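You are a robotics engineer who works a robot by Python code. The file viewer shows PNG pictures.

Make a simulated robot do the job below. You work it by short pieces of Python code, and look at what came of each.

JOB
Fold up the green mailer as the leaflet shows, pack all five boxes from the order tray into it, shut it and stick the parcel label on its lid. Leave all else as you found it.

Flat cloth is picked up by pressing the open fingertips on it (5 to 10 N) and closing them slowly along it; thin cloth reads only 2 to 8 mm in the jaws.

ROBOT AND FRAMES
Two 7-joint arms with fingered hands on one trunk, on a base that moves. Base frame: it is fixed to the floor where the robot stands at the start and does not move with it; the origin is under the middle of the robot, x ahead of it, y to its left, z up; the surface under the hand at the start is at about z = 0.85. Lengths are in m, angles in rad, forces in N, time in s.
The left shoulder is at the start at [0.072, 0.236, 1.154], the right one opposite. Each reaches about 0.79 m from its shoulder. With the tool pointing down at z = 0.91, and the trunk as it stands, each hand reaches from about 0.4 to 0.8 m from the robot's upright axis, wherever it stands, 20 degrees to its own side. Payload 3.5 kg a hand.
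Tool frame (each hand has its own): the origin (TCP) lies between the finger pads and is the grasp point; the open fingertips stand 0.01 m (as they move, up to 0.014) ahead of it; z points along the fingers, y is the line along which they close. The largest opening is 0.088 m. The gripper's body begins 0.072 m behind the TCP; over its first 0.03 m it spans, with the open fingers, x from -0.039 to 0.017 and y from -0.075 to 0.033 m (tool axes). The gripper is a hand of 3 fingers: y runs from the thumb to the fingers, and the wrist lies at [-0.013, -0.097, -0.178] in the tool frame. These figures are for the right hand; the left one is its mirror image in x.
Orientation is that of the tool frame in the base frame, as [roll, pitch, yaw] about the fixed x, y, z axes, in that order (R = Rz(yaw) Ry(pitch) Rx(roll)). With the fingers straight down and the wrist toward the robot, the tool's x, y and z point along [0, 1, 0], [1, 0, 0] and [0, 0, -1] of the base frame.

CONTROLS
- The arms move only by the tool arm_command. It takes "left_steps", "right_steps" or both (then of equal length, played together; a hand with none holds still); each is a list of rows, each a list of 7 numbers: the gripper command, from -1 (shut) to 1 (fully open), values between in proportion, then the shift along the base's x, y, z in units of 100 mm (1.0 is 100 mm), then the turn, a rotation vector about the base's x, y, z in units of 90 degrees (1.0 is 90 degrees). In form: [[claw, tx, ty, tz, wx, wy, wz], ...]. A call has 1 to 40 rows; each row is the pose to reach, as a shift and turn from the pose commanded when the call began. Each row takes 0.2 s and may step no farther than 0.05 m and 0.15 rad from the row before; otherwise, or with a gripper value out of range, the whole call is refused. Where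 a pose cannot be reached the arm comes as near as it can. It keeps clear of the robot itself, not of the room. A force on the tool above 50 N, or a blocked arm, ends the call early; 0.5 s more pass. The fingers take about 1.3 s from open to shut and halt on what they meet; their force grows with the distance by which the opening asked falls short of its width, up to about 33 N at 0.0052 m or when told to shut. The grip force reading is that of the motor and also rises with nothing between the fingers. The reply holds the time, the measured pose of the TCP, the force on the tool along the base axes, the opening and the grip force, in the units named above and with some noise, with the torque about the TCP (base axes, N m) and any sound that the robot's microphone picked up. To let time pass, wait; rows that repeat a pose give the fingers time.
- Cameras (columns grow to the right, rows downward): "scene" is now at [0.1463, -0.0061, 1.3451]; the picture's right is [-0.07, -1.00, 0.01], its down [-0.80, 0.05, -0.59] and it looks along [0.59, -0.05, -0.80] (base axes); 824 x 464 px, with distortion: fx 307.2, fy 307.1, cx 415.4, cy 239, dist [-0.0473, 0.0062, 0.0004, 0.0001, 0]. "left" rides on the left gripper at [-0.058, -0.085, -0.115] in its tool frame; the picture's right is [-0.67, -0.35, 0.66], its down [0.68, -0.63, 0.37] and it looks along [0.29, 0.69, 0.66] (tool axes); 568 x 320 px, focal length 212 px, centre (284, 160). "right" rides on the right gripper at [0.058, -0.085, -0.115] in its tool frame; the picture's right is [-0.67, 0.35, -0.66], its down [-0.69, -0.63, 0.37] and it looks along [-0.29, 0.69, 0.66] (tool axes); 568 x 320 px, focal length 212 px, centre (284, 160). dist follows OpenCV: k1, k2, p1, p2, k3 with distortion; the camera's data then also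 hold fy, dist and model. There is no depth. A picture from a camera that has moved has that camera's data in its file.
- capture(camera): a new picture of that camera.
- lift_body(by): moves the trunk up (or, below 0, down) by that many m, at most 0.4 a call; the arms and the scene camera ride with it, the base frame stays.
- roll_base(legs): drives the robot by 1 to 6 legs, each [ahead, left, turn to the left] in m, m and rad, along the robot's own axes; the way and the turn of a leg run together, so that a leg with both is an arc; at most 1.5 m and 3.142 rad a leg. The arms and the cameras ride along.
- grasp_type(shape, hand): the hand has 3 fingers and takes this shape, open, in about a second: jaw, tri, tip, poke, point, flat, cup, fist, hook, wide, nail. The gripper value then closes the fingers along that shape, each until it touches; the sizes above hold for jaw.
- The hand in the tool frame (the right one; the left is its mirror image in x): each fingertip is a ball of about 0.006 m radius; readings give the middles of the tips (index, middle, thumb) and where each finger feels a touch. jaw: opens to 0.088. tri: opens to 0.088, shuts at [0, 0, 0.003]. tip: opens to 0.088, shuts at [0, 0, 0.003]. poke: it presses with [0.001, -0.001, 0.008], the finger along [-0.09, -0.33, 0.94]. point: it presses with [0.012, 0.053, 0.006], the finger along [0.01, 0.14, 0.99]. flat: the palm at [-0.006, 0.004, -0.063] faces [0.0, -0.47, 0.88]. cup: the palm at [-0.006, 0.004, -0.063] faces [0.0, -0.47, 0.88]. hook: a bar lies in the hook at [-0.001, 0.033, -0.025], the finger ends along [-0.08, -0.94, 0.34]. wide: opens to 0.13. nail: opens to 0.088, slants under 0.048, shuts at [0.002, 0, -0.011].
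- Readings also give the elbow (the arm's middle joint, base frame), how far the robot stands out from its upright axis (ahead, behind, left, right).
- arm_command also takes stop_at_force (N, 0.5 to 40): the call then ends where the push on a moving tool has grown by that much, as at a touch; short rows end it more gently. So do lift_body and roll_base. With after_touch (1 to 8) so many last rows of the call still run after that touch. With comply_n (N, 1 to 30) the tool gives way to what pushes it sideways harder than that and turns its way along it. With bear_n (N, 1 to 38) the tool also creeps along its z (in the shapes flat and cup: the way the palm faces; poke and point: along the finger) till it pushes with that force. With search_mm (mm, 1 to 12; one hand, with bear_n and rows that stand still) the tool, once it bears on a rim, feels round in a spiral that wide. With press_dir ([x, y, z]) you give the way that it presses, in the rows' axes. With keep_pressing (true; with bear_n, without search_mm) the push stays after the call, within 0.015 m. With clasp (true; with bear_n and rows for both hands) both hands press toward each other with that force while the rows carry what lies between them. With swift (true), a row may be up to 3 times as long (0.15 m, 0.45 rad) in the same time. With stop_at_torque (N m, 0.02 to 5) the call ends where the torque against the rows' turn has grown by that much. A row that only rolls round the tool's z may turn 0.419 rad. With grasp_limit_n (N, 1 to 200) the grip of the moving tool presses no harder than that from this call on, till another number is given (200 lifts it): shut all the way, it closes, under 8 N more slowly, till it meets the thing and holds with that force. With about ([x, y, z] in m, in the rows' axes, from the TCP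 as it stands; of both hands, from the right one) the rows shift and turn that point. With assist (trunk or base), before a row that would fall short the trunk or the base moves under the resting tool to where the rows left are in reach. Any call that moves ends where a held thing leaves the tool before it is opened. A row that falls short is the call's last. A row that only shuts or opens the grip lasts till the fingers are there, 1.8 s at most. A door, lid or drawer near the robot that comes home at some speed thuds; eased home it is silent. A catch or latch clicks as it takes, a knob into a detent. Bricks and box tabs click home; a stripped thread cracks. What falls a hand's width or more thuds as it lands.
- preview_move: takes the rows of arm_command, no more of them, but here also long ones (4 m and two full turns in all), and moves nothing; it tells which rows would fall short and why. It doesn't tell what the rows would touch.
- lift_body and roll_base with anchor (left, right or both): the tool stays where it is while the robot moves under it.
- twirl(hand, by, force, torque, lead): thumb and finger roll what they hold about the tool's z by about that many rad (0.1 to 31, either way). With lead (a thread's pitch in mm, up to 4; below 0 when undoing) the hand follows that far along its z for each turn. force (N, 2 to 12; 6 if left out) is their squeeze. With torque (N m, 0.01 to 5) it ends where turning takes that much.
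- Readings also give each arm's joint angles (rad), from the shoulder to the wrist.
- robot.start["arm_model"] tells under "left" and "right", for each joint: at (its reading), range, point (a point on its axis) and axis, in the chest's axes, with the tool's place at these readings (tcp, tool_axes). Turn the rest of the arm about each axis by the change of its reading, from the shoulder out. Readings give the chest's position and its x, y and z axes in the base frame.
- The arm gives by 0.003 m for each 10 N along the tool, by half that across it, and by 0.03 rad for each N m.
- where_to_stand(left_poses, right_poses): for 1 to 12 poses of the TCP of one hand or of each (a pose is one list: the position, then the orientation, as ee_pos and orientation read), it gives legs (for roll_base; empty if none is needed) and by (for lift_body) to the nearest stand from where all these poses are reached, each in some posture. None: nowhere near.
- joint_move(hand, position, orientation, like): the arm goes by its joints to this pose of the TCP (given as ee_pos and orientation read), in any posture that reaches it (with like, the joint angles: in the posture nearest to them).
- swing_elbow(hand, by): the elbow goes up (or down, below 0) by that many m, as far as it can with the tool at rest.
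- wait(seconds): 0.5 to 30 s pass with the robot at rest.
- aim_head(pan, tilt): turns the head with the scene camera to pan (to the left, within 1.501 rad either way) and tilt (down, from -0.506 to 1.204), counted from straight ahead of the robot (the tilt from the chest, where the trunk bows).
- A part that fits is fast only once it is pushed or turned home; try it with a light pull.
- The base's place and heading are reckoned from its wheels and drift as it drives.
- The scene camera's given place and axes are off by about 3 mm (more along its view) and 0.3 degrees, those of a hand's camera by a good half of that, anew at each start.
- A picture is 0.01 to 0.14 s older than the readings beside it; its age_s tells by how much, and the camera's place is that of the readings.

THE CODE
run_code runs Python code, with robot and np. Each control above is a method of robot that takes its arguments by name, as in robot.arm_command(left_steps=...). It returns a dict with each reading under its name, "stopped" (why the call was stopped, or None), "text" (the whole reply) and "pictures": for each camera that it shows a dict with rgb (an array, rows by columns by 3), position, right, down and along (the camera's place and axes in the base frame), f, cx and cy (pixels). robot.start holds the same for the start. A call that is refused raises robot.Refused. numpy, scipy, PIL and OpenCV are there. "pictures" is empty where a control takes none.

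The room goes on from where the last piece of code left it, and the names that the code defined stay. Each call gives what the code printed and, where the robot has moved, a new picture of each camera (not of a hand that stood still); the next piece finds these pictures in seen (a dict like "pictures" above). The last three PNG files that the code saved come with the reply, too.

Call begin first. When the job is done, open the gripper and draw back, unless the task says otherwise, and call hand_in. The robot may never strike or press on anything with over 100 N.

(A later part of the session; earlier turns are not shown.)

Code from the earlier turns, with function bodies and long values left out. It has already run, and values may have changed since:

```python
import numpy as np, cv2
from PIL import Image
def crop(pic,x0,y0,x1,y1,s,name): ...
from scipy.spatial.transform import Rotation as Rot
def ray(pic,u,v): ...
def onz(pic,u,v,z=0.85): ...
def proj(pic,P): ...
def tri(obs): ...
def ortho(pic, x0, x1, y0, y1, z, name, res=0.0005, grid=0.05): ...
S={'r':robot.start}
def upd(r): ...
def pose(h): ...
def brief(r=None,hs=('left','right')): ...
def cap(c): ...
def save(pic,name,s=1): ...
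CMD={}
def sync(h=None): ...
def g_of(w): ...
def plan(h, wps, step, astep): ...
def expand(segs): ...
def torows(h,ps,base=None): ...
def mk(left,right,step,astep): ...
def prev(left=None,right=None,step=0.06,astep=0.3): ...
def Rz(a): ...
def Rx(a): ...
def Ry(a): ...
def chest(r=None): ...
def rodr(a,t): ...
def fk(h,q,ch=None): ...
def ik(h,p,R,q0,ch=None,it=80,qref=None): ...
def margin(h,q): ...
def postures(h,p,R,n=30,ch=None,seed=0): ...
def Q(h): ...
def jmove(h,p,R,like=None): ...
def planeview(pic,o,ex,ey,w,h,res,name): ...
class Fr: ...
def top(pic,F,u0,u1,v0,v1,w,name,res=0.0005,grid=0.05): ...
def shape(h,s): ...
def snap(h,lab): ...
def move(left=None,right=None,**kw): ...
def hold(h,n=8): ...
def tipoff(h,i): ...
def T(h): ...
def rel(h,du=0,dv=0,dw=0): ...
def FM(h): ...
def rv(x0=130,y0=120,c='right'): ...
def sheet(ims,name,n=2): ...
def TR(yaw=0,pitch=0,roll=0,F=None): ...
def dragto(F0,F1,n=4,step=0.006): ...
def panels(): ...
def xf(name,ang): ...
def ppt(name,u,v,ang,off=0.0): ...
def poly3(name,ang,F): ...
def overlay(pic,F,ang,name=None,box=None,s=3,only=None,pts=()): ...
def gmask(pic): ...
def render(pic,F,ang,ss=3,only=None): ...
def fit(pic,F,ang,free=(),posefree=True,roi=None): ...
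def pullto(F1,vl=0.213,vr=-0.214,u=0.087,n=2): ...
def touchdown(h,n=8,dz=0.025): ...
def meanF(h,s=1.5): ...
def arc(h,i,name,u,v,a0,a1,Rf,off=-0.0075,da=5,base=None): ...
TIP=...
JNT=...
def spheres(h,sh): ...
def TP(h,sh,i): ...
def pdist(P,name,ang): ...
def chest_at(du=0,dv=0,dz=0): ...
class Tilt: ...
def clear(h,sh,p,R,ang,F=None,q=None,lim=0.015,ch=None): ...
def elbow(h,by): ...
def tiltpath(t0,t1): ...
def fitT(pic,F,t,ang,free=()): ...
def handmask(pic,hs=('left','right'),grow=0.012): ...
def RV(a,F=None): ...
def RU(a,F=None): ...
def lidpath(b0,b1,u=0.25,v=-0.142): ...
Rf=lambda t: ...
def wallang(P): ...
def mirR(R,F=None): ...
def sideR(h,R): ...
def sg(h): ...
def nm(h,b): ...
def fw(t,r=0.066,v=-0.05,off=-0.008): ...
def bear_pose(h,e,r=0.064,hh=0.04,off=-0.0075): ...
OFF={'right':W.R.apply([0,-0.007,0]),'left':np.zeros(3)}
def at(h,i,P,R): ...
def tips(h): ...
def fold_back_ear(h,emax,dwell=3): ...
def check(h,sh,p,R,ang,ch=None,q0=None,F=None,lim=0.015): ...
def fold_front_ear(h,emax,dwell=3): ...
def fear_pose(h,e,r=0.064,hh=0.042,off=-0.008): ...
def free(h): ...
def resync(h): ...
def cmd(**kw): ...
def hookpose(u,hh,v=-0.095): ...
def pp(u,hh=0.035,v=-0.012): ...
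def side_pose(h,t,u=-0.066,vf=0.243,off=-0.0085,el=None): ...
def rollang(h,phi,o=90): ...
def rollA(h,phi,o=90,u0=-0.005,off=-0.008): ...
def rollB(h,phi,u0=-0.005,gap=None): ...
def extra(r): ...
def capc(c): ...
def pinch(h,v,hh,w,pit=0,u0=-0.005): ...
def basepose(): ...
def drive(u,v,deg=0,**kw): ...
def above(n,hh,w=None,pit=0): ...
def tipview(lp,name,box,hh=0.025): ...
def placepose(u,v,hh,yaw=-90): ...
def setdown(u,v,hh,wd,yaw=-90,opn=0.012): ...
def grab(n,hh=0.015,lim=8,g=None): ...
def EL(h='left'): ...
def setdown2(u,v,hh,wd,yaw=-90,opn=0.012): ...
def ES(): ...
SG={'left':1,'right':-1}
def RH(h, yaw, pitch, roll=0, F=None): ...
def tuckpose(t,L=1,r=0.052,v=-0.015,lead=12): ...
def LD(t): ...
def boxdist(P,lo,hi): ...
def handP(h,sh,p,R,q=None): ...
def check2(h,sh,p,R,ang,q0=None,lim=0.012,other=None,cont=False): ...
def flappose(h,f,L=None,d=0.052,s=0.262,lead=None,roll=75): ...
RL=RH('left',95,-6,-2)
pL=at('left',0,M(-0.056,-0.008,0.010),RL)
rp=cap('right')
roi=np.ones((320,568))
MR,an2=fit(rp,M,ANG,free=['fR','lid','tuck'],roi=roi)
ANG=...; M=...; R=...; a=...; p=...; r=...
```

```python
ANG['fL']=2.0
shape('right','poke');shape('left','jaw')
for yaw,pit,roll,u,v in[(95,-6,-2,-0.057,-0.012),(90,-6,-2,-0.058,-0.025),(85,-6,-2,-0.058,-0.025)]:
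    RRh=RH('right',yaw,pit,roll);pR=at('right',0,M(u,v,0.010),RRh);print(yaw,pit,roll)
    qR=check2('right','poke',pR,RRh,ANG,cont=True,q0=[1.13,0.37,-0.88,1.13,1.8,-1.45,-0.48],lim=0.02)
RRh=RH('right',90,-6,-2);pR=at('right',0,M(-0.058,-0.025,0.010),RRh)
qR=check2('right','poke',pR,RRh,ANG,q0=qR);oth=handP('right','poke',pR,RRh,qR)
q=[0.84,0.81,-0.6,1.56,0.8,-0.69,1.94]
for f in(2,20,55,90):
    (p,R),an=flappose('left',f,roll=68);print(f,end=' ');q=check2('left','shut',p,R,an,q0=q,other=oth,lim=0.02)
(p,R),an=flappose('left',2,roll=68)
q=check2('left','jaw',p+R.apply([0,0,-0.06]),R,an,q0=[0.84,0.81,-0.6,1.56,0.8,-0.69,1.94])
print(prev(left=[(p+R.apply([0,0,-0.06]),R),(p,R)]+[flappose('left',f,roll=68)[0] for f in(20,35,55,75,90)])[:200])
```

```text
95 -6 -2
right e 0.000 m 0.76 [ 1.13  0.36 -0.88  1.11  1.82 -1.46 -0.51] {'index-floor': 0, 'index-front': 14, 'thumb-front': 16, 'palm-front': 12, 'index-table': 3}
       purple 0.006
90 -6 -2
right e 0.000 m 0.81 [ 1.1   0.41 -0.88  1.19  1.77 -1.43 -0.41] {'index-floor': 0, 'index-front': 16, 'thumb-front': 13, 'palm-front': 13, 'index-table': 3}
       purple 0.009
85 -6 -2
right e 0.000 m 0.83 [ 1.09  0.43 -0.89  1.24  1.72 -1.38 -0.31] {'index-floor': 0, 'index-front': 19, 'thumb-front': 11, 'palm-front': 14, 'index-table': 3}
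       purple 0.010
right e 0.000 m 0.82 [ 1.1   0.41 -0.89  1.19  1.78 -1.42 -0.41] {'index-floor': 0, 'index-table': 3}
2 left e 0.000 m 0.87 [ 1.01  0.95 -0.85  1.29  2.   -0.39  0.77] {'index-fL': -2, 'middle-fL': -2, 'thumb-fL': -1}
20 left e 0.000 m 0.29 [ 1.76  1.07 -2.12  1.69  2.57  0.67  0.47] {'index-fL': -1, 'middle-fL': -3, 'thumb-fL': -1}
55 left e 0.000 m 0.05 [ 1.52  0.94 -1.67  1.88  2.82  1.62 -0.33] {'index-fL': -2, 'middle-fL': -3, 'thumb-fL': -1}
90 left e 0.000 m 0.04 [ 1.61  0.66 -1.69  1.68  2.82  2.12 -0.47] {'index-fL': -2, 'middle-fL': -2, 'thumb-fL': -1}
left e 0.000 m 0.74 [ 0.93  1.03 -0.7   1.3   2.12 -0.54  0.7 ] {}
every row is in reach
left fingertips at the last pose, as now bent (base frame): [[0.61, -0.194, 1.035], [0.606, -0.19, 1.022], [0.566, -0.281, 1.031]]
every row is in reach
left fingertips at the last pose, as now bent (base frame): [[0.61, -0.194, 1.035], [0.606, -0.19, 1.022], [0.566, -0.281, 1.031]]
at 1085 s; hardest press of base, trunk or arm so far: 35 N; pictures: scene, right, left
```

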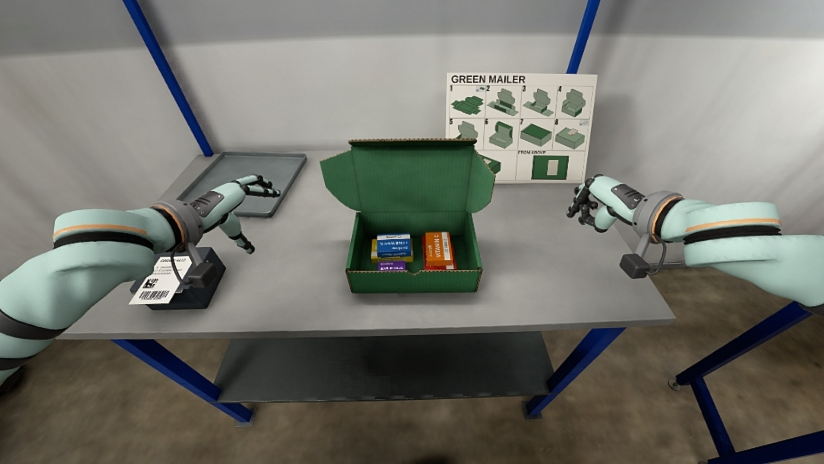

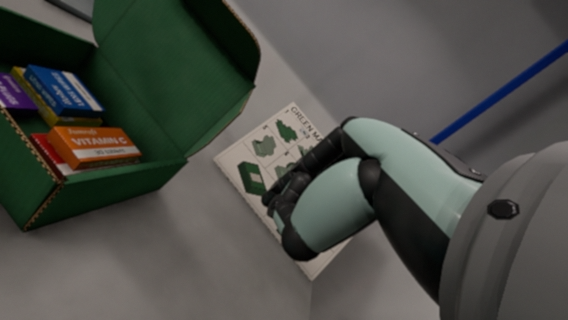

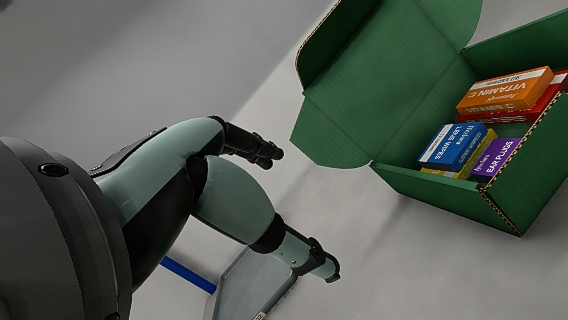

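```python
def RL_(f): return float(np.interp(f,[0,40,90],[58,64,68]))
(p,R),an=flappose('left',2,roll=RL_(2),L=2,lead=14)
P=[(p+R.apply([0,0,-0.07]),R,g_of(0.05))]
t=prev(left=P)
if 'every row' in t: cmd(left=P);print(Q('left'),ES())
lp=cap('left')
roiL=np.ones((320,568));roiL[112:,:300]=0;roiL[222:268,:334]=0
ML,an2=fit(lp,M,ANG,free=['fL','lid','tuck'],roi=roiL)
print(M.inv(ML.o),np.degrees(ML.th-M.th),'crease shift',M.inv(ML(*ppt('fL',0.262,0.1195,an2)))-ppt('fL',0.262,0.1195,ANG),M.inv(ML(*ppt('fL',0.262,0.17,an2)))-ppt('fL',0.262,0.17,ANG))
overlay(lp,ML,an2,'a.png',(238,100,568,320),3,only=['lid','tuck','fL','oL','front','back','sL'])
P=[(at('right',0,M(-0.10,-0.12,0.14),RH('right',70,5)),RH('right',70,5)),(at('right',0,M(-0.07,-0.025,0.11),RRh),RRh),(pR+[0,0,0.085],RRh)]
t=prev(right=P)
if 'every row' in t: cmd(right=P);print(Q('right'),ES())
rp=cap('right');overlay(rp,M,ANG,'b.png',None,2,only=['floor','front','iR','iL'],pts=[M(-0.058,-0.025,0.003)-OFF['right']])
```

```text
every row is in reach
left fingertips at the last pose, as now bent (base frame): [[0.698, -0.142, 1.069], [0.7, -0.135, 1.057], [0.6, -0.139, 1.066]]
[ 0.803  0.846 -0.251  1.461  1.501 -0.997  1.208] {'left': [-0.148, 0.394, 0.207], 'right': [-0.29, -0.558, 0.322]}
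fit 1926 [ 0.1679 -0.0341] -1.0 {'fL': np.float64(1.6), 'lid': np.float64(3.6), 'tuck': np.float64(61.7)}
[-0.0023  0.0067  0.    ] 0.10270237156793209 crease shift [-0.0048  0.0069  0.0001] [-0.0046  0.0069  0.    ]
every row is in reach
right fingertips at the last pose, as now bent (base frame): [[0.454, -0.343, 0.945], [0.461, -0.344, 0.986], [0.45, -0.341, 0.981]]
[ 1.349  0.6   -1.115  1.361  2.012 -1.326 -0.29 ] {'left': [-0.148, 0.393, 0.208], 'right': [-0.077, -0.351, 0.286]}
at 1094 s; hardest press of base, trunk or arm so far: 35 N; pictures: scene, right, left, a.png, b.png
```

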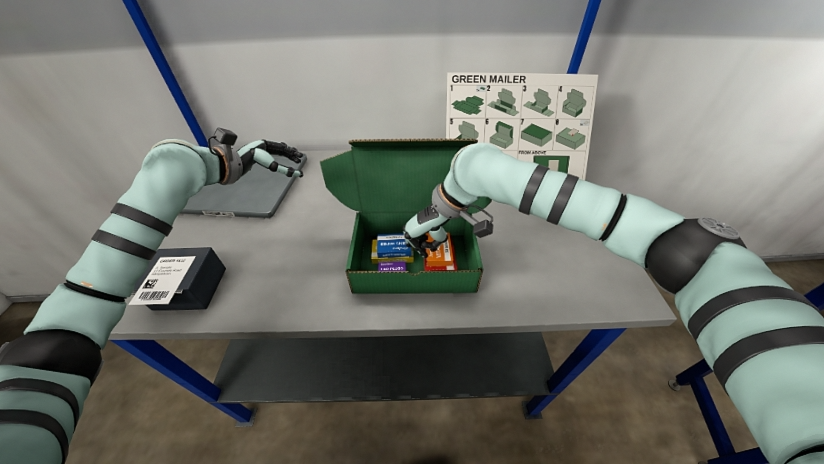

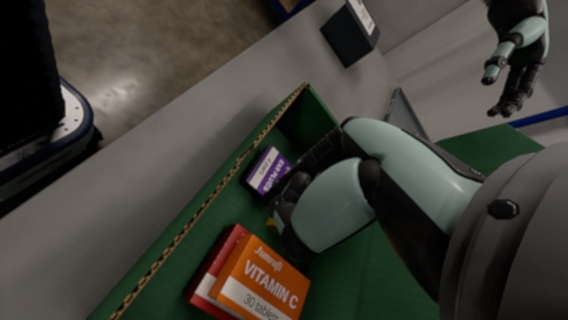

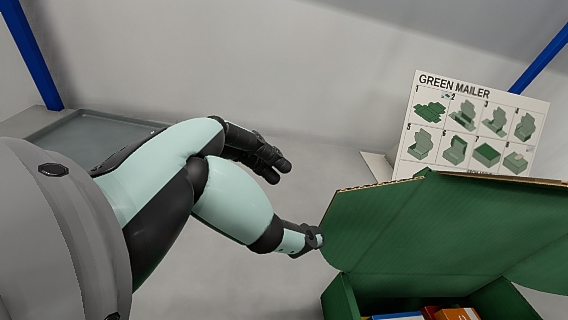

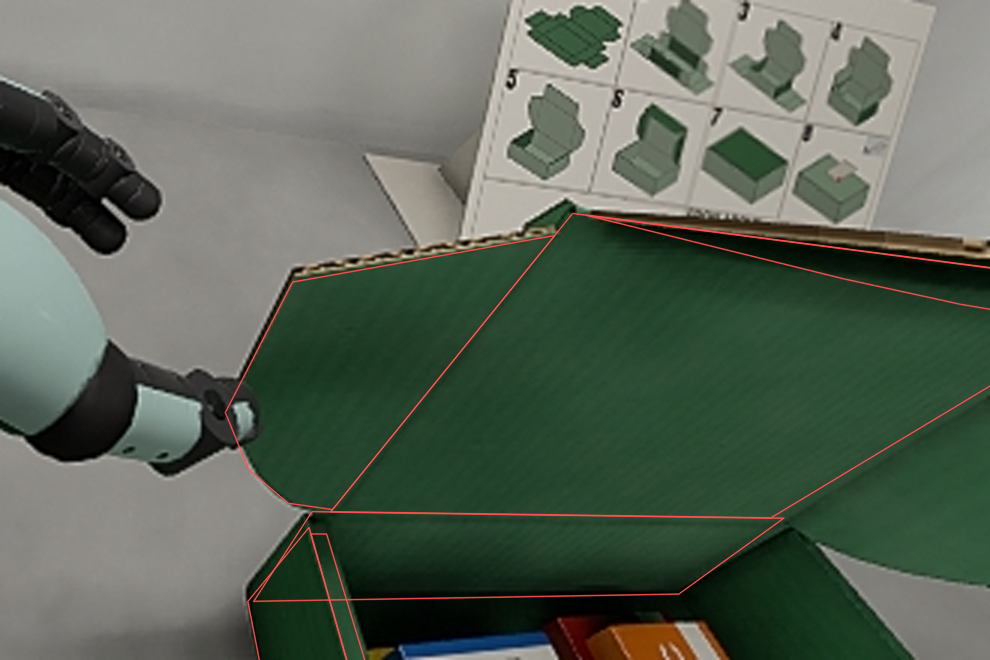

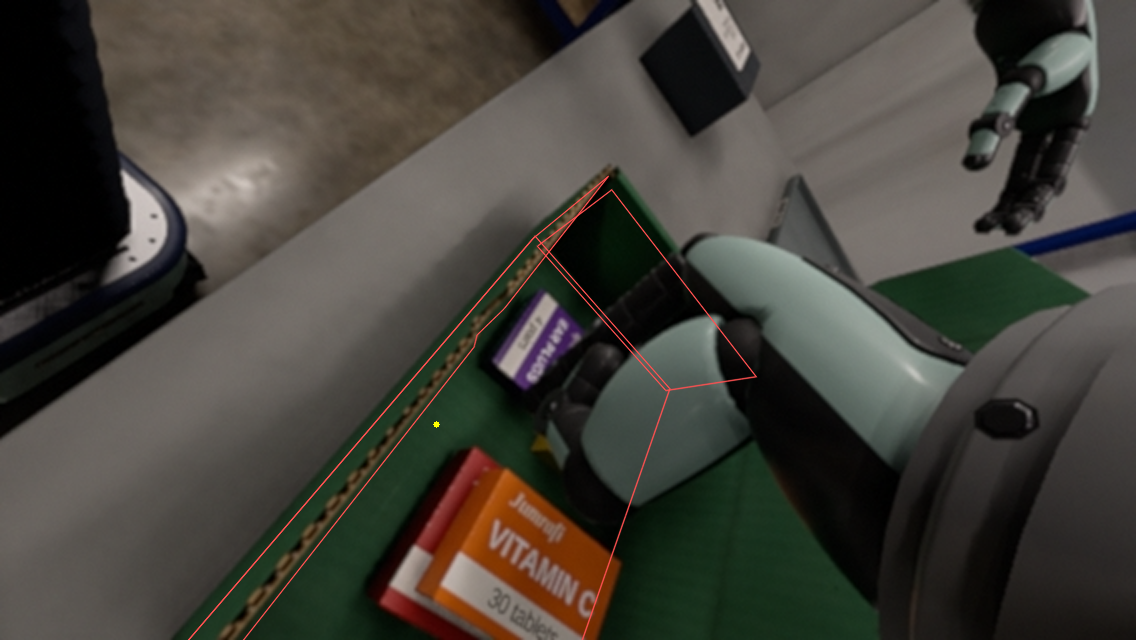

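```python
OFF['left']=M.R.apply([0.003,-0.006,0]);ANG['lid']=2.5
r=cmd(right=[(pR+[0,0,0.012],RRh)],step=0.005,stop_at_force=3);print(r['stopped'],T('right')[0])
assert not r['stopped']
touchdown('right',14)
(p,R),an=flappose('left',2,roll=RL_(2),L=2.5,lead=10)
r=cmd(left=[(p,R)],step=0.006,stop_at_force=3);print(r['stopped'],T('left'),ES())
assert not r['stopped']
cmd(left=[(None,None,-1,3)],grasp_limit_n=20);print(S['r']['left_width'],S['r'].get('left_touch'),FM('left'),FM('right'))
for fs in([6,12,18],[24,30,36],[43,49,55]):
    r=cmd(left=[flappose('left',f,roll=RL_(f),lead=15 if f<40 else None)[0] for f in fs],step=0.004,astep=0.05,stop_at_force=10)
    print(fs[-1],r['stopped'],FM('left'),S['r']['left_moment'],FM('right'),S['r'].get('left_touch'),Q('left'),EL())
    if r['stopped']: break
a=cap('scene');overlay(a,M,flappose('left',55)[1],'a.png',(240,80,540,320),3.5)
```

```text
None [-0.059  -0.0249  0.0203]
right down [0.0091 0.0506 0.0435] [ 2.857   2.4343 12.32  ] [ 1.215  0.504 -1.127  1.227  1.894 -1.218 -0.449]
None [[0.1224 0.1755 0.1834]
 [0.1192 0.1827 0.1722]
 [0.061  0.1659 0.1795]] {'left': [-0.131, 0.357, 0.194], 'right': [-0.089, -0.335, 0.238]}
0.0 [[-0.0052, -0.0002, 0.0032], [0.0108, 0.0005, 0.0017], [-0.0007, -0.0039, 0.0032]] [-0.0731 -0.3001 -0.15  ] [-0.7354 -1.9652 14.8   ]
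18 None [0.9524 1.8174 1.2   ] [-0.02, -0.03, -0.04] [-0.3953  0.3062 13.9   ] [[-0.0034, -0.0016, 0.0016], [0.012, 0.0008, 0.0023], [0.0008, -0.004, 0.0026]] [ 0.681  0.609 -0.25   1.707  0.782 -1.066  1.819] [-0.166  0.346  0.145]
36 None [ 1.1233 -0.3135  2.6   ] [0.0, -0.06, -0.13] [ 2.1748  4.5387 12.6   ] [[-0.0036, -0.002, 0.0024], [0.0135, 0.0008, 0.0033], [0.001, -0.0041, 0.0026]] [ 0.602  0.379 -0.227  1.866  0.339 -1.349  2.194] [-0.184  0.289  0.099]
55 None [-0.6987  2.9192  1.7   ] [-0.02, 0.06, -0.03] [-0.1394  3.9026 14.1   ] [[-0.0032, -0.0026, 0.0024], [0.0094, -0.0001, 0.0024], [0.0, -0.0039, 0.0027]] [ 0.593  0.204 -0.248  1.88   0.07  -1.499  2.351] [-0.19   0.239  0.084]
at 1115 s; hardest press of base, trunk or arm so far: 35 N; pictures: scene, right, left, a.png
```

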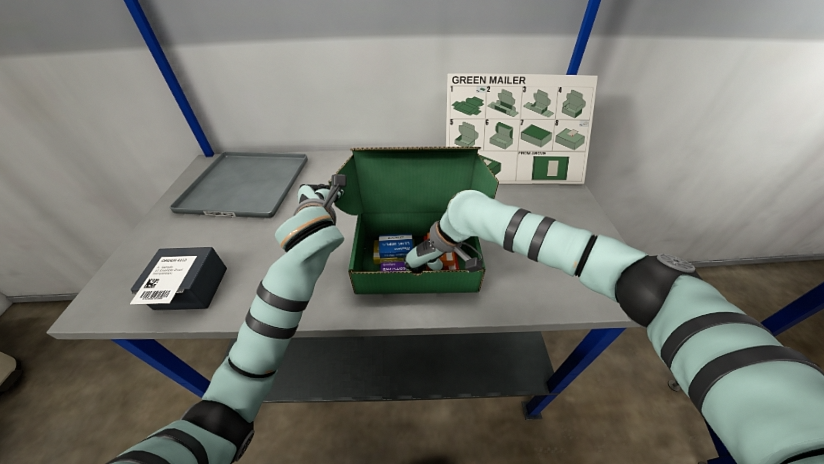

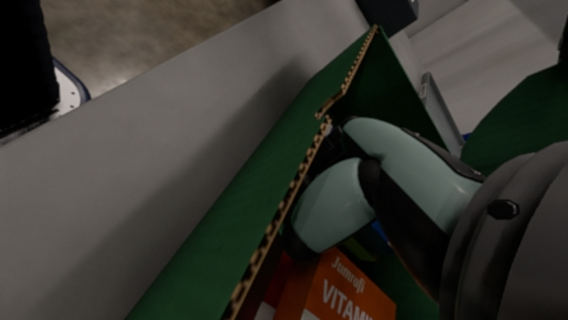

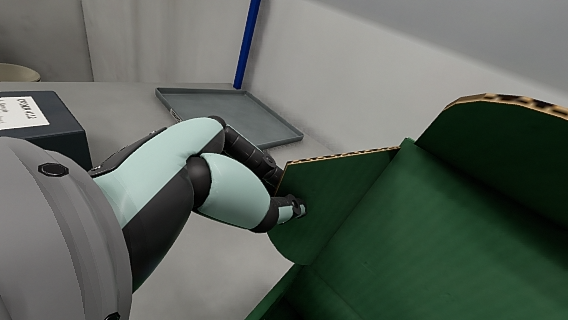

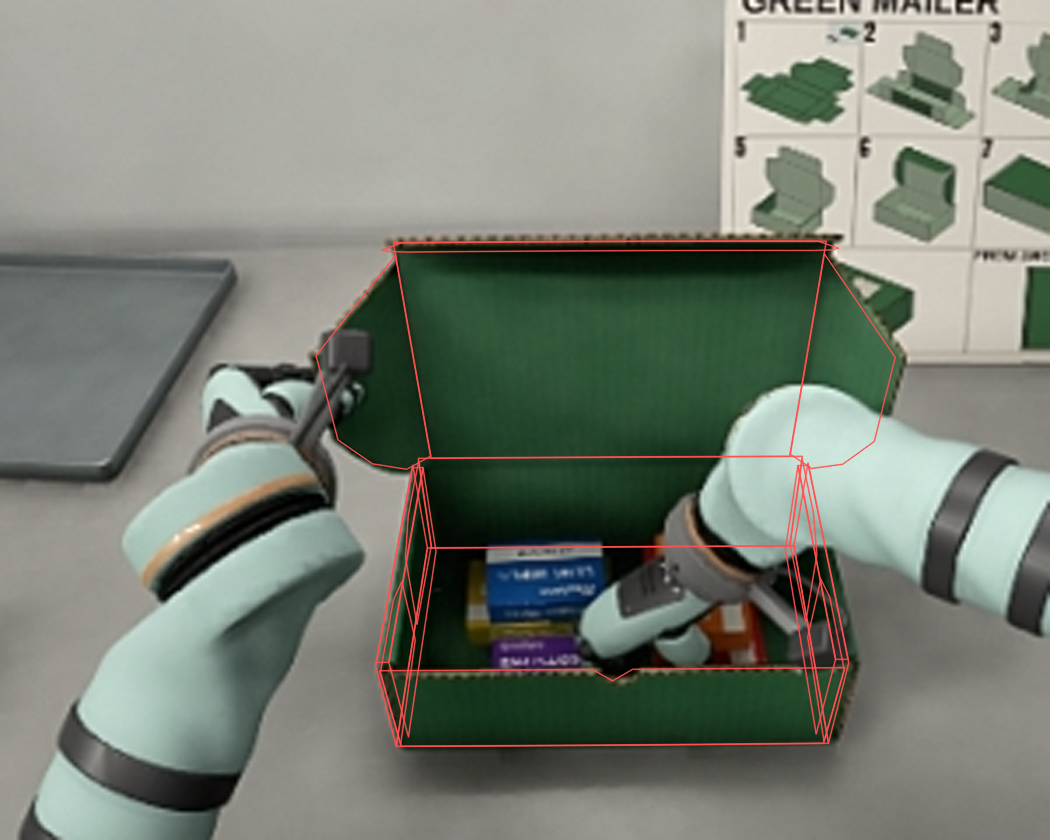

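```python
r=cmd(left=[flappose('left',f,roll=RL_(f))[0] for f in (63,72,81,92)],step=0.005,astep=0.06,stop_at_force=8)
print(r['stopped'],FM('left'),S['r']['left_moment'],FM('right'),Q('left'),EL())
a=cap('scene');overlay(a,M,flappose('left',92)[1],'a.png',(240,80,540,320),3.5)
if not r['stopped']:
    r=cmd(left=[flappose('left',f,roll=68,L=2,lead=ld)[0] for f,ld in ((80,-6),(70,-3),(62,0))],step=0.006,astep=0.08);print(FM('left'))
    cmd(left=[(None,None,g_of(0.04),3)])
    p,R=CMD['left'];cmd(left=[(p+R.apply([0,0,-0.05]),R),(M(-0.09,0.25,0.22),RH('left',20,30))],step=0.02)
    cmd(right=[(pR+[0,0,0.03],RRh)],step=0.006);cmd(right=[(pR+[0,0,0.09],RRh),(at('right',0,M(-0.10,-0.12,0.14),RH('right',70,5)),RH('right',70,5)),(M(-0.09,-0.25,0.22),RH('right',20,30))])
    a=cap('scene')
    M,ANG=fit(a,M,dict(ANG,fL=60),free=['lid','fR','fL'],roi=handmask(a))
    overlay(a,M,ANG,'b.png',(290,80,540,320),4);print(Q('left'),Q('right'),ES())
```

```text
None [-0.2166  3.0517  0.5   ] [0.0, 0.04, 0.05] [ 0.8943  0.1421 14.6   ] [ 0.702 -0.014 -0.339  1.676 -0.305 -1.765  2.745] [-0.174  0.165  0.095]
[ 1.046  -1.1644 -0.4   ]
  resync right [  1.3  -2.8 -12.2]
fit 3272 [ 0.1692 -0.0495] -1.12 {'lid': np.float64(3.4), 'fR': np.float64(61.8), 'fL': np.float64(51.8)}
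[ 0.511  1.449 -0.386  2.292  0.878 -0.848  1.175] [ 0.579  1.487 -0.473  2.278  0.85  -0.775  1.18 ] {'left': [-0.264, 0.497, 0.311], 'right': [-0.291, -0.561, 0.323]}
at 1133 s; hardest press of base, trunk or arm so far: 35 N; pictures: scene, right, left, a.png, b.png
```

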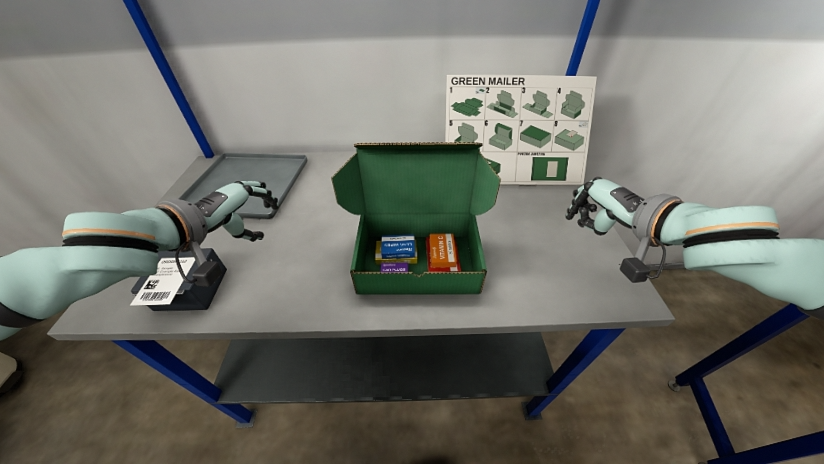

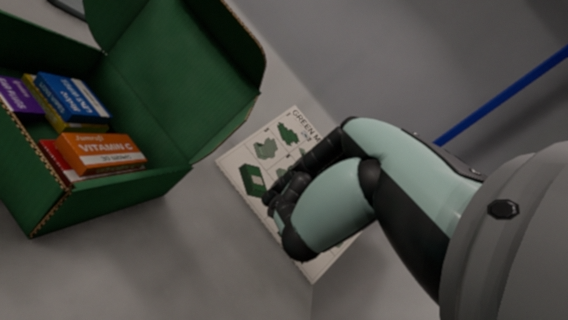

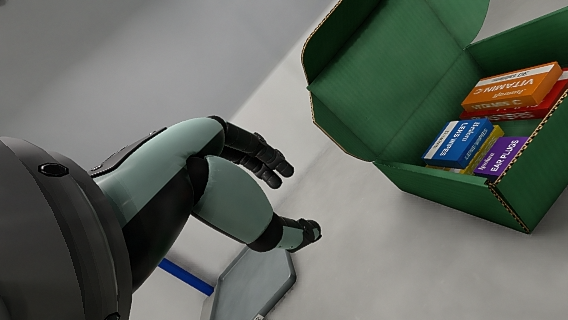

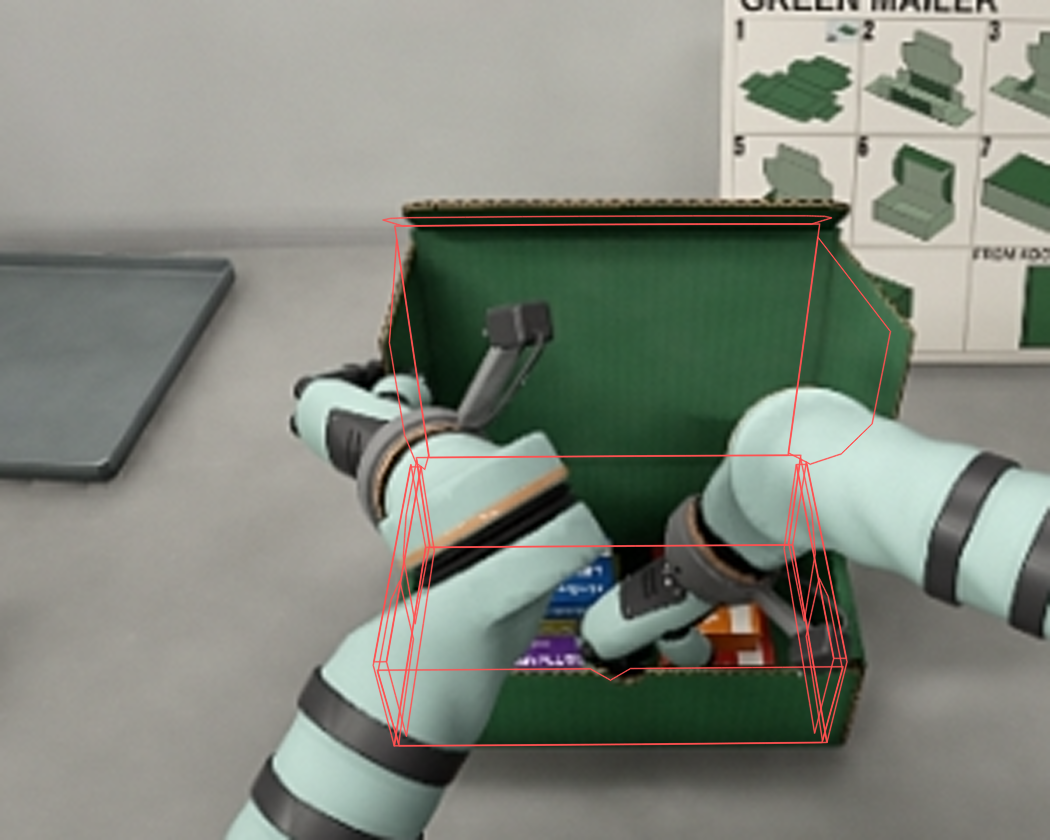

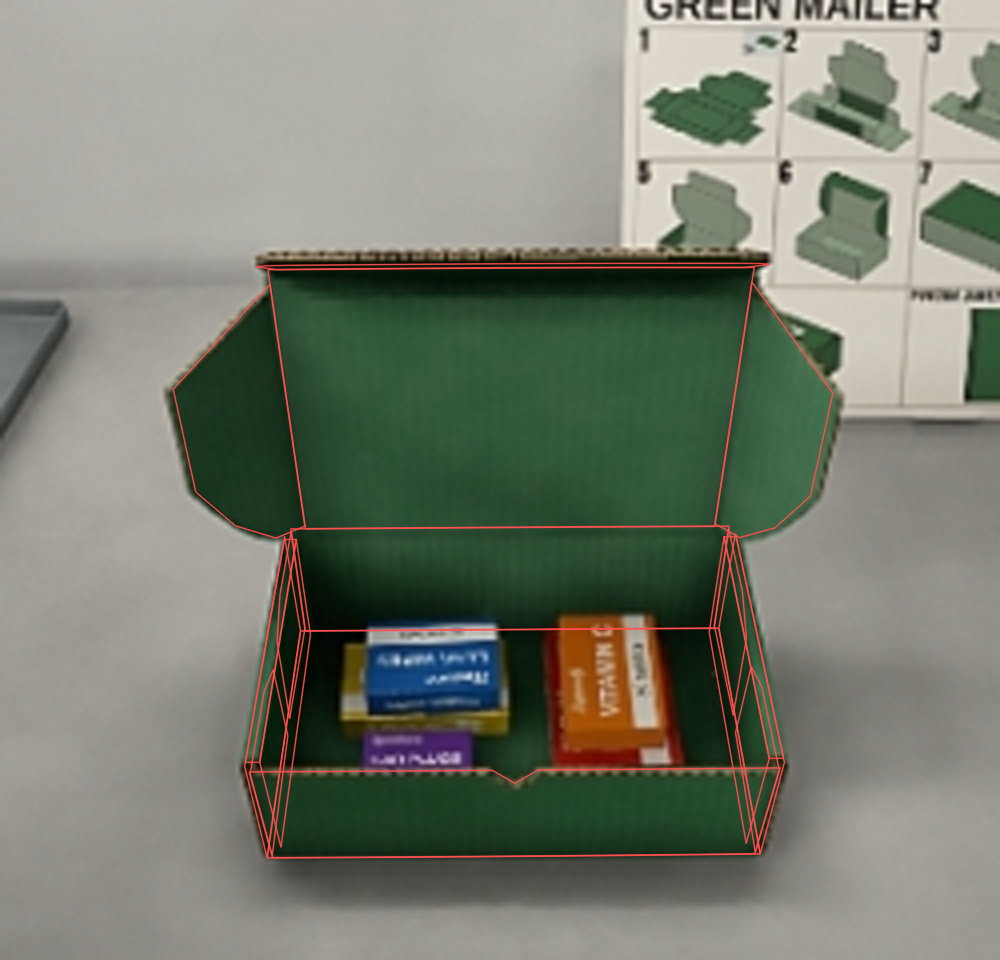

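```python
shape('right','jaw')
ANG['tuck']=60
def cornerpts(h,L,f,st=0.118,dt=0.052,rf=0.022,vf=0.093,t=62):
    n='fL' if h=='left' else 'fR';an=dict(ANG,lid=L,tuck=t);an[n]=f
    return ppt(n,0.1635+st,SG[h]*(0.1195+dt),an,-0.0075),ppt('tuck',0.3285+rf,SG[h]*vf,an,-0.0075)
Pt,Pf=cornerpts('right',6,95);D0=np.linalg.norm(Pf-Pt);print(Pt,Pf,D0)
cmd(left=[(None,None,g_of(D0-0.012),4)],right=[(None,None,g_of(D0-0.012),4)])
for h in SG:
    t=np.array(S['r'][h+'_fingertips']);print(h,t,np.linalg.norm((t[0]+t[1])/2-t[2]))
t=np.array(S['r']['right_fingertips']);k=(t[0,1]-0.006)/0.043
TIP['c']=t.tolist();JNT['c']=(np.array(JNT['jaw'])*k+np.array(JNT['shut'])*(1-k)).tolist()
TT={h:np.array(S['r'][h+'_fingertips']) for h in SG}
def cornerpose(h,L,f,phi=15,lift=0.0,out=0.0,**kw):
    Pt,Pf=cornerpts(h,L,95,**kw);y=(Pf-Pt)/np.linalg.norm(Pf-Pt)
    z=np.array([0,-SG[h],0.]);z-=y*(z@y);z/=np.linalg.norm(z)
    x=np.cross(y,z);R=Rot.from_rotvec(y*np.radians(phi)*SG[h])*Rot.from_matrix(np.stack([x,y,z],1))
    t=TT[h];d=(t[0]+t[1])/2-t[2];d/=np.linalg.norm(d)
    R=R*Rot.align_vectors([[0,1,0]],[d])[0]
    Pt2=cornerpts(h,L,f,**kw)[0]+[0,SG[h]*out,lift]
    R=M.R*R;an=dict(ANG,lid=L,tuck=62,fL=f,fR=f)
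    return (M(*Pt2)-R.apply(t[2])-OFF[h],R),an
for h in SG:
  for phi in(0,20):
    q=[0.9,1.0,-0.6,1.6,1.0,-0.9,1.0]
    for L,f in((3,55),(6,95),(35,95),(58,95)):
        (p,R),an=cornerpose(h,L,f,phi);print(phi,L,f,np.round(M.R.inv().apply(R.apply([0,0,1])),2),end=' ');q=check2(h,'c',p,R,an,q0=q,lim=0.008)
```

```text
[ 0.0347 -0.1224  0.1962] [ 0.0694 -0.093   0.2612] 0.0793245703799033
left [[-0.0054  0.0387  0.0045]
 [ 0.0089  0.0387  0.003 ]
 [-0.0008 -0.0396  0.003 ]] 0.0783451019528343
right [[ 0.005   0.0402  0.003 ]
 [-0.0085  0.0395  0.003 ]
 [ 0.0001 -0.0392  0.0023]] 0.07907474312319958
0 3 55 [-0.19 -0.93 -0.31] left e 0.035 m 0.06 [ 1.2   0.43 -0.04  0.37  2.8  -1.89 -0.5 ] {'thumb-fL': 0}
0 6 95 [-0.17 -0.93 -0.32] left e 0.009 m 0.06 [ 1.22  0.39 -0.05  0.35  2.8  -1.85 -0.6 ] {'index-tuck': 0, 'middle-tuck': 0, 'thumb-fL': 0}
0 35 95 [ 0.01 -0.93 -0.36] left e 0.000 m 0.08 [ 0.89  0.37  0.01  0.87  2.79 -1.88 -0.92] {'index-tuck': 0, 'middle-tuck': 0, 'thumb-fL': 0}
0 58 95 [ 0.15 -0.93 -0.33] left e 0.000 m 0.06 [ 0.77  0.32  0.06  0.96  2.8  -2.07 -1.23] {'index-tuck': 0, 'middle-tuck': 0, 'thumb-fL': 0}
       dispenser 0.056
20 3 55 [ 0.12 -0.88 -0.47] left e 0.000 m 0.21 [ 1.03  0.56 -0.25  0.81  2.66 -1.31 -0.75] {'thumb-fL': 0}
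20 6 95 [ 0.14 -0.88 -0.46] left e 0.000 m 0.29 [ 0.93  0.55 -0.26  1.05  2.58 -1.15 -0.78] {'index-tuck': -1, 'middle-tuck': 0, 'thumb-fL': 0}
20 35 95 [ 0.35 -0.88 -0.33] left e 0.000 m 0.25 [ 0.65  0.44 -0.09  1.31  2.61 -1.28 -1.26] {'index-tuck': -1, 'middle-tuck': 0, 'thumb-fL': 0}
       dispenser 0.052
20 58 95 [ 0.45 -0.88 -0.17] left e 0.000 m 0.14 [ 0.55  0.32 -0.    1.25  2.73 -1.6  -1.65] {'index-tuck': -1, 'middle-tuck': 0, 'thumb-fL': 0}
       dispenser 0.050
0 3 55 [-0.19  0.93 -0.31] right e 0.037 m 0.07 [ 1.17  0.43 -0.08  0.45  2.79 -1.82 -0.5 ] {'middle-lid': 7, 'thumb-fR': -1}
0 6 95 [-0.17  0.93 -0.32] right e 0.014 m 0.07 [ 1.18  0.38 -0.08  0.45  2.79 -1.79 -0.58] {'index-tuck': 0, 'middle-tuck': -1, 'thumb-fR': 0}
0 35 95 [ 0.01  0.93 -0.36] right e 0.000 m 0.06 [ 0.93  0.36 -0.01  0.81  2.8  -1.9  -0.93] {'index-tuck': 0, 'middle-tuck': -1, 'thumb-fR': 0}
0 58 95 [ 0.15  0.93 -0.33] right e 0.000 m 0.05 [ 0.8   0.31  0.04  0.91  2.82 -2.08 -1.24] {'index-tuck': 0, 'middle-tuck': -1, 'thumb-fR': 0}
20 3 55 [ 0.12  0.88 -0.47] right e 0.000 m 0.20 [ 1.06  0.54 -0.25  0.75  2.66 -1.34 -0.76] {'thumb-fR': -1}
20 6 95 [ 0.14  0.88 -0.46] right e 0.000 m 0.28 [ 0.96  0.53 -0.27  1.    2.58 -1.17 -0.78] {'index-tuck': -1, 'middle-tuck': 0, 'thumb-fR': 0}
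20 35 95 [ 0.35  0.88 -0.34] right e 0.000 m 0.24 [ 0.67  0.42 -0.1   1.27  2.62 -1.3  -1.26] {'index-tuck': -1, 'middle-tuck': 0, 'thumb-fR': 0}
20 58 95 [ 0.45  0.88 -0.17] right e 0.000 m 0.13 [ 0.58  0.31 -0.02  1.21  2.74 -1.62 -1.65] {'index-tuck': -1, 'middle-tuck': 0, 'thumb-fR': 0}
at 1136 s; hardest press of base, trunk or arm so far: 35 N; pictures: scene, right, left
```

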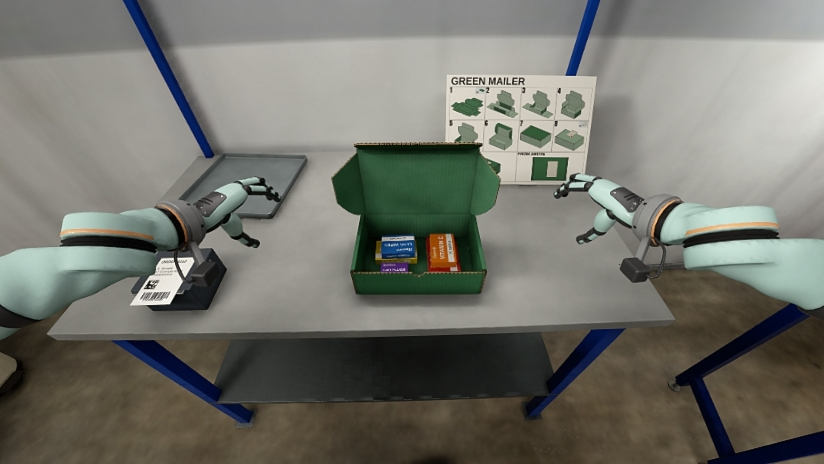

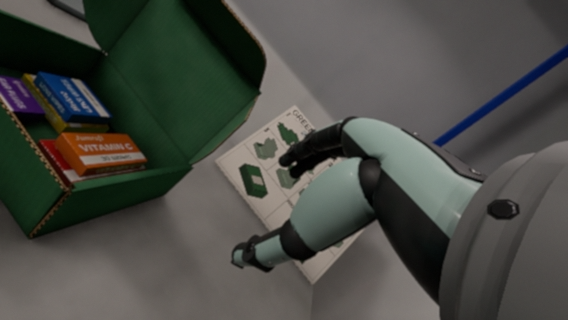

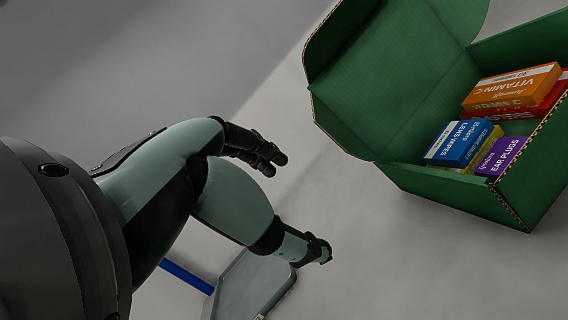

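```python
PH=27
wp={h:[cornerpose(h,3,52,PH,out=0.05,lift=0.003)[0]] for h in SG}
t=prev(**wp)
if 'every row' in t: cmd(**wp,step=0.02)
print(Q('left'),Q('right'),ES())
for h in SG:
    if EL(h)[2]<0.33: elbow(h,0.34-EL(h)[2])
path={h:[cornerpose(h,L,f,PH)[0] for L,f in((3,55),(6,95),(20,95),(35,95),(48,95),(60,95))] for h in SG}
print(prev(**path)[:100])
for h in SG:
    q=Q(h)
    for p,R in path[h][::2]+path[h][-1:]: q=check2(h,'c',p,R,ANG,q0=q,lim=-1)
lp=cap('left');rp=cap('right');a=cap('scene')
M,ANG=fit(a,M,ANG,free=['lid','fR','fL'],roi=handmask(a))
roiL=np.ones((320,568));roiL[112:,:300]=0;roiL[222:285,:345]=0
roiR=roiL[:,::-1].copy()
ML,anL=fit(lp,M,ANG,free=['fL','lid','tuck'],roi=roiL);MR,anR=fit(rp,M,ANG,free=['fR','lid','tuck'],roi=roiR)
for F_,an_,n,s in((ML,anL,'fL',1),(MR,anR,'fR',-1)):
    print(n,'crease shift',M.inv(F_(*ppt(n,0.28,s*0.1195,an_)))-ppt(n,0.28,s*0.1195,ANG),'hinge',M.inv(F_(*ppt(n,0.1635,s*0.1195,an_)))-ppt(n,0.1635,s*0.1195,ANG))
Image.fromarray(np.vstack([overlay(lp,ML,anL,None,None,2,only=['lid','tuck','fL','oL','front','sL']),overlay(rp,MR,anR,None,None,2,only=['lid','tuck','fR','oR','front','sR'])])).save('a.png')
```

```text
every row is in reach
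left fingertips at the last pose, as now bent (base frame): [[0.644, -0.203, 1.115], [0.657, -0.199, 1.111], [0.622, -0.163, 1.05]]
right fingertips at the last pose, as now bent (base frame): [[0.551, -0.536, 1.117], [0.56, -0.545, 1.112], [0.512, -0.558, 1.051]]
[ 0.951  0.661 -0.206  0.942  2.601 -1.241 -0.752] [ 1.503  0.956 -1.812  0.904  0.436  1.241  0.99 ] {'left': [-0.111, 0.341, 0.212], 'right': [-0.109, -0.435, 0.347]}
left elbow [-0.0486  0.1659  0.2914] [ 1.541  0.093  1.894  0.958  1.086 -2.416 -0.487] None
every row is in reach
left fingertips at the last pose, as now bent (base frame): [[0.464, -0.239, 1.018], [0.475, -0.234, 1.025], [0.509, -0.217, 0.955]]
right fingertips at the last pose, as now bent (base frame): [[0.416, -0.408, 1.018], [0.425, -0.417, 1.025], [0.444, -0.449, 0.954]]
every row is in reach
left fingertips at the last pose, as now bent (base frame): [[0.464, -0.239, 1
left e 0.000 m 0.35 [ 1.57 -0.05  1.88  1.06  1.06 -2.34 -0.54] {}
left e 0.000 m 0.04 [ 1.58 -0.27  1.97  1.41  1.59 -2.82 -0.43] {}
left e 0.000 m 0.04 [ 0.99 -0.36  1.28  1.44  2.25 -2.65 -0.75] {}
left e 0.000 m 0.07 [ 0.89 -0.33  1.21  1.35  2.47 -2.77 -0.89] {}
right e 0.000 m 0.79 [ 1.52  0.92 -1.78  1.02  0.53  1.07  0.97] {}
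right e 0.000 m 1.00 [ 1.35  1.03 -1.57  1.38  0.63  0.96  0.45] {}
right e 0.000 m 1.10 [ 1.08  0.99 -1.41  1.41  0.4   1.23 -0.16] {}
right e 0.000 m 1.20 [ 0.99  0.91 -1.37  1.31  0.22  1.4  -0.39] {}
fit 3292 [ 0.1684 -0.0497] -1.3 {'lid': np.float64(3.3), 'fR': np.float64(60.8), 'fL': np.float64(49.9)}
fit 7729 [ 0.171  -0.0579] -3.63 {'fL': np.float64(75.8), 'lid': np.float64(4.4), 'tuck': np.float64(52.5)}
fit 6513 [ 0.1572 -0.0427] -1.98 {'fR': np.float64(74.1), 'lid': np.float64(3.8), 'tuck': np.float64(58.2)}
fL crease shift [ 0.0054 -0.0119  0.    ] hinge [ 0.0075 -0.0119 -0.    ]
fR crease shift [-0.0137  0.0056  0.    ] hinge [-0.0128  0.0056 -0.    ]
at 1143 s; hardest press of base, trunk or arm so far: 35 N; pictures: scene, right, left, a.png
```

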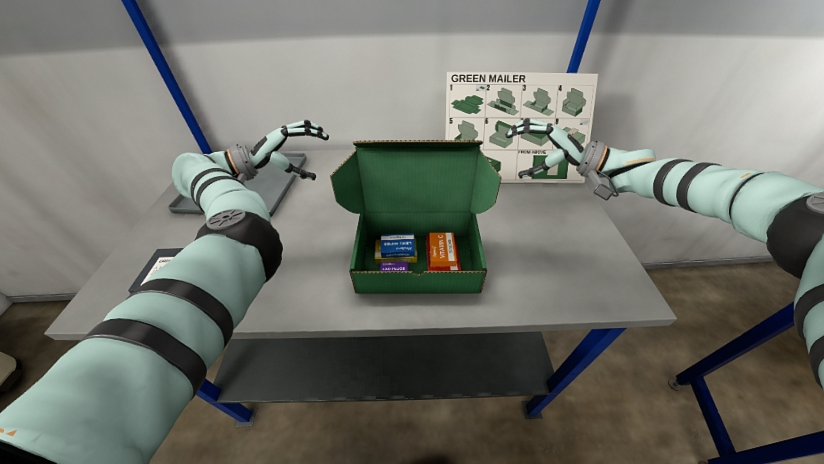

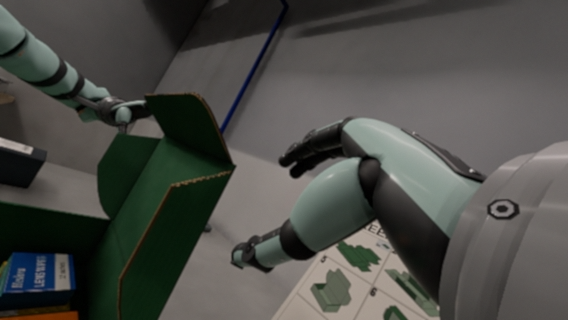

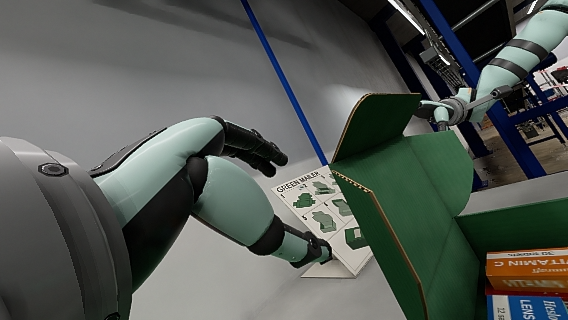

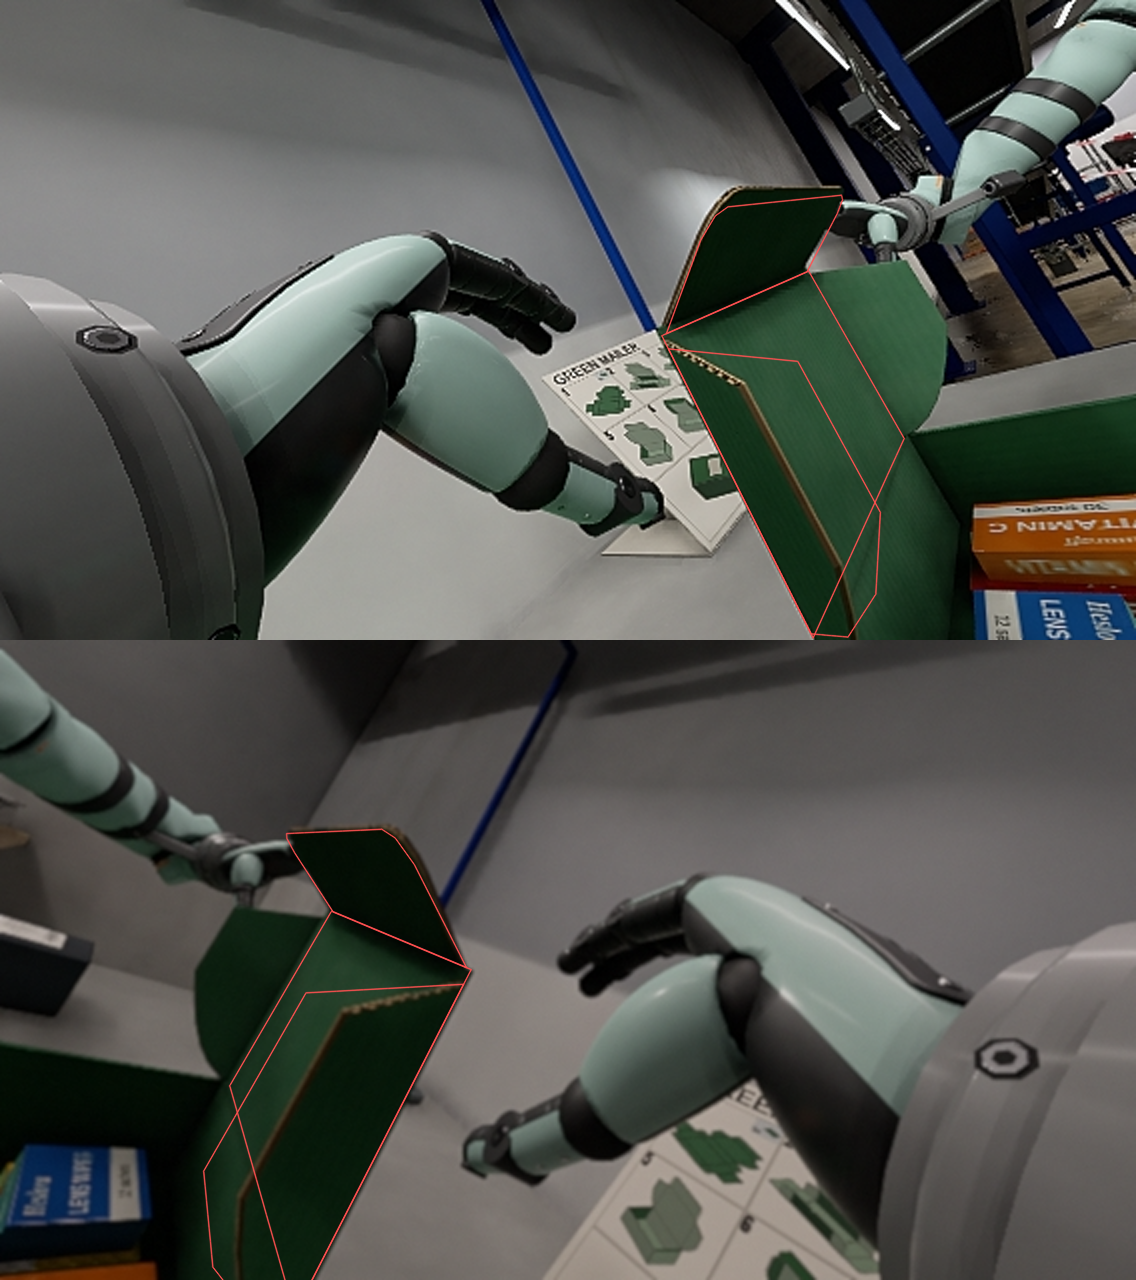

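```python
pw,Rw=cornerpose('left',3,52,PH,out=0.05,lift=0.003)[0]
far=M(-0.04,0.37,0.36)
t=prev(left=[(pw+M.R.apply([-0.02,0.06,0.05]),Rw),(far,Rw)])
cmd(left=[(pw+M.R.apply([-0.02,0.06,0.05]),Rw),(far,Rw)]);print(Q('left'),EL())
q,e,_=ik('left',far,Rw,Q('right'));print(q,e)
jmove('left',far,Rw,list(map(float,q)));print(EL())
t=prev(left=[(pw+M.R.apply([-0.02,0.06,0.05]),Rw),(pw,Rw)])
if 'every row' in t: cmd(left=[(pw+M.R.apply([-0.02,0.06,0.05]),Rw),(pw,Rw)],step=0.02)
print(Q('left'),Q('right'),ES())
lp=cap('left');rp=cap('right');a=cap('scene')
crop(lp,300,60,568,320,4,'a.png');crop(rp,0,60,268,320,4,'b.png')
```

```text
every row is in reach
left fingertips at the last pose, as now bent (base frame): [[0.581, -0.008, 1.244], [0.593, -0.004, 1.239], [0.559, 0.033, 1.178]]
[ 0.958  0.623  0.757  1.234  2.398 -2.178  0.215] [-0.119  0.353  0.213]
[ 1.6979  1.5531 -1.8922  1.2081  0.1719  1.4734  1.1494] 6.253785952624888e-05
left jmove None [0.5733 0.0148 1.2124] [ 1.637  1.576 -1.777  1.229  0.129  1.442  1.194] ['hardest press of base, trunk or arm so far: 35 N', 'stops so far: 1']
[-0.213  0.465  0.424]
every row is in reach
left fingertips at the last pose, as now bent (base frame): [[0.644, -0.201, 1.117], [0.657, -0.198, 1.113], [0.622, -0.161, 1.051]]
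[ 1.447  0.995 -1.7    0.955  0.375  1.176  1.014] [ 1.497  0.946 -1.82   0.892  0.449  1.255  0.979] {'left': [-0.094, 0.371, 0.344], 'right': [-0.107, -0.43, 0.349]}
at 1156 s; hardest press of base, trunk or arm so far: 35 N; pictures: scene, a.png, b.png
```

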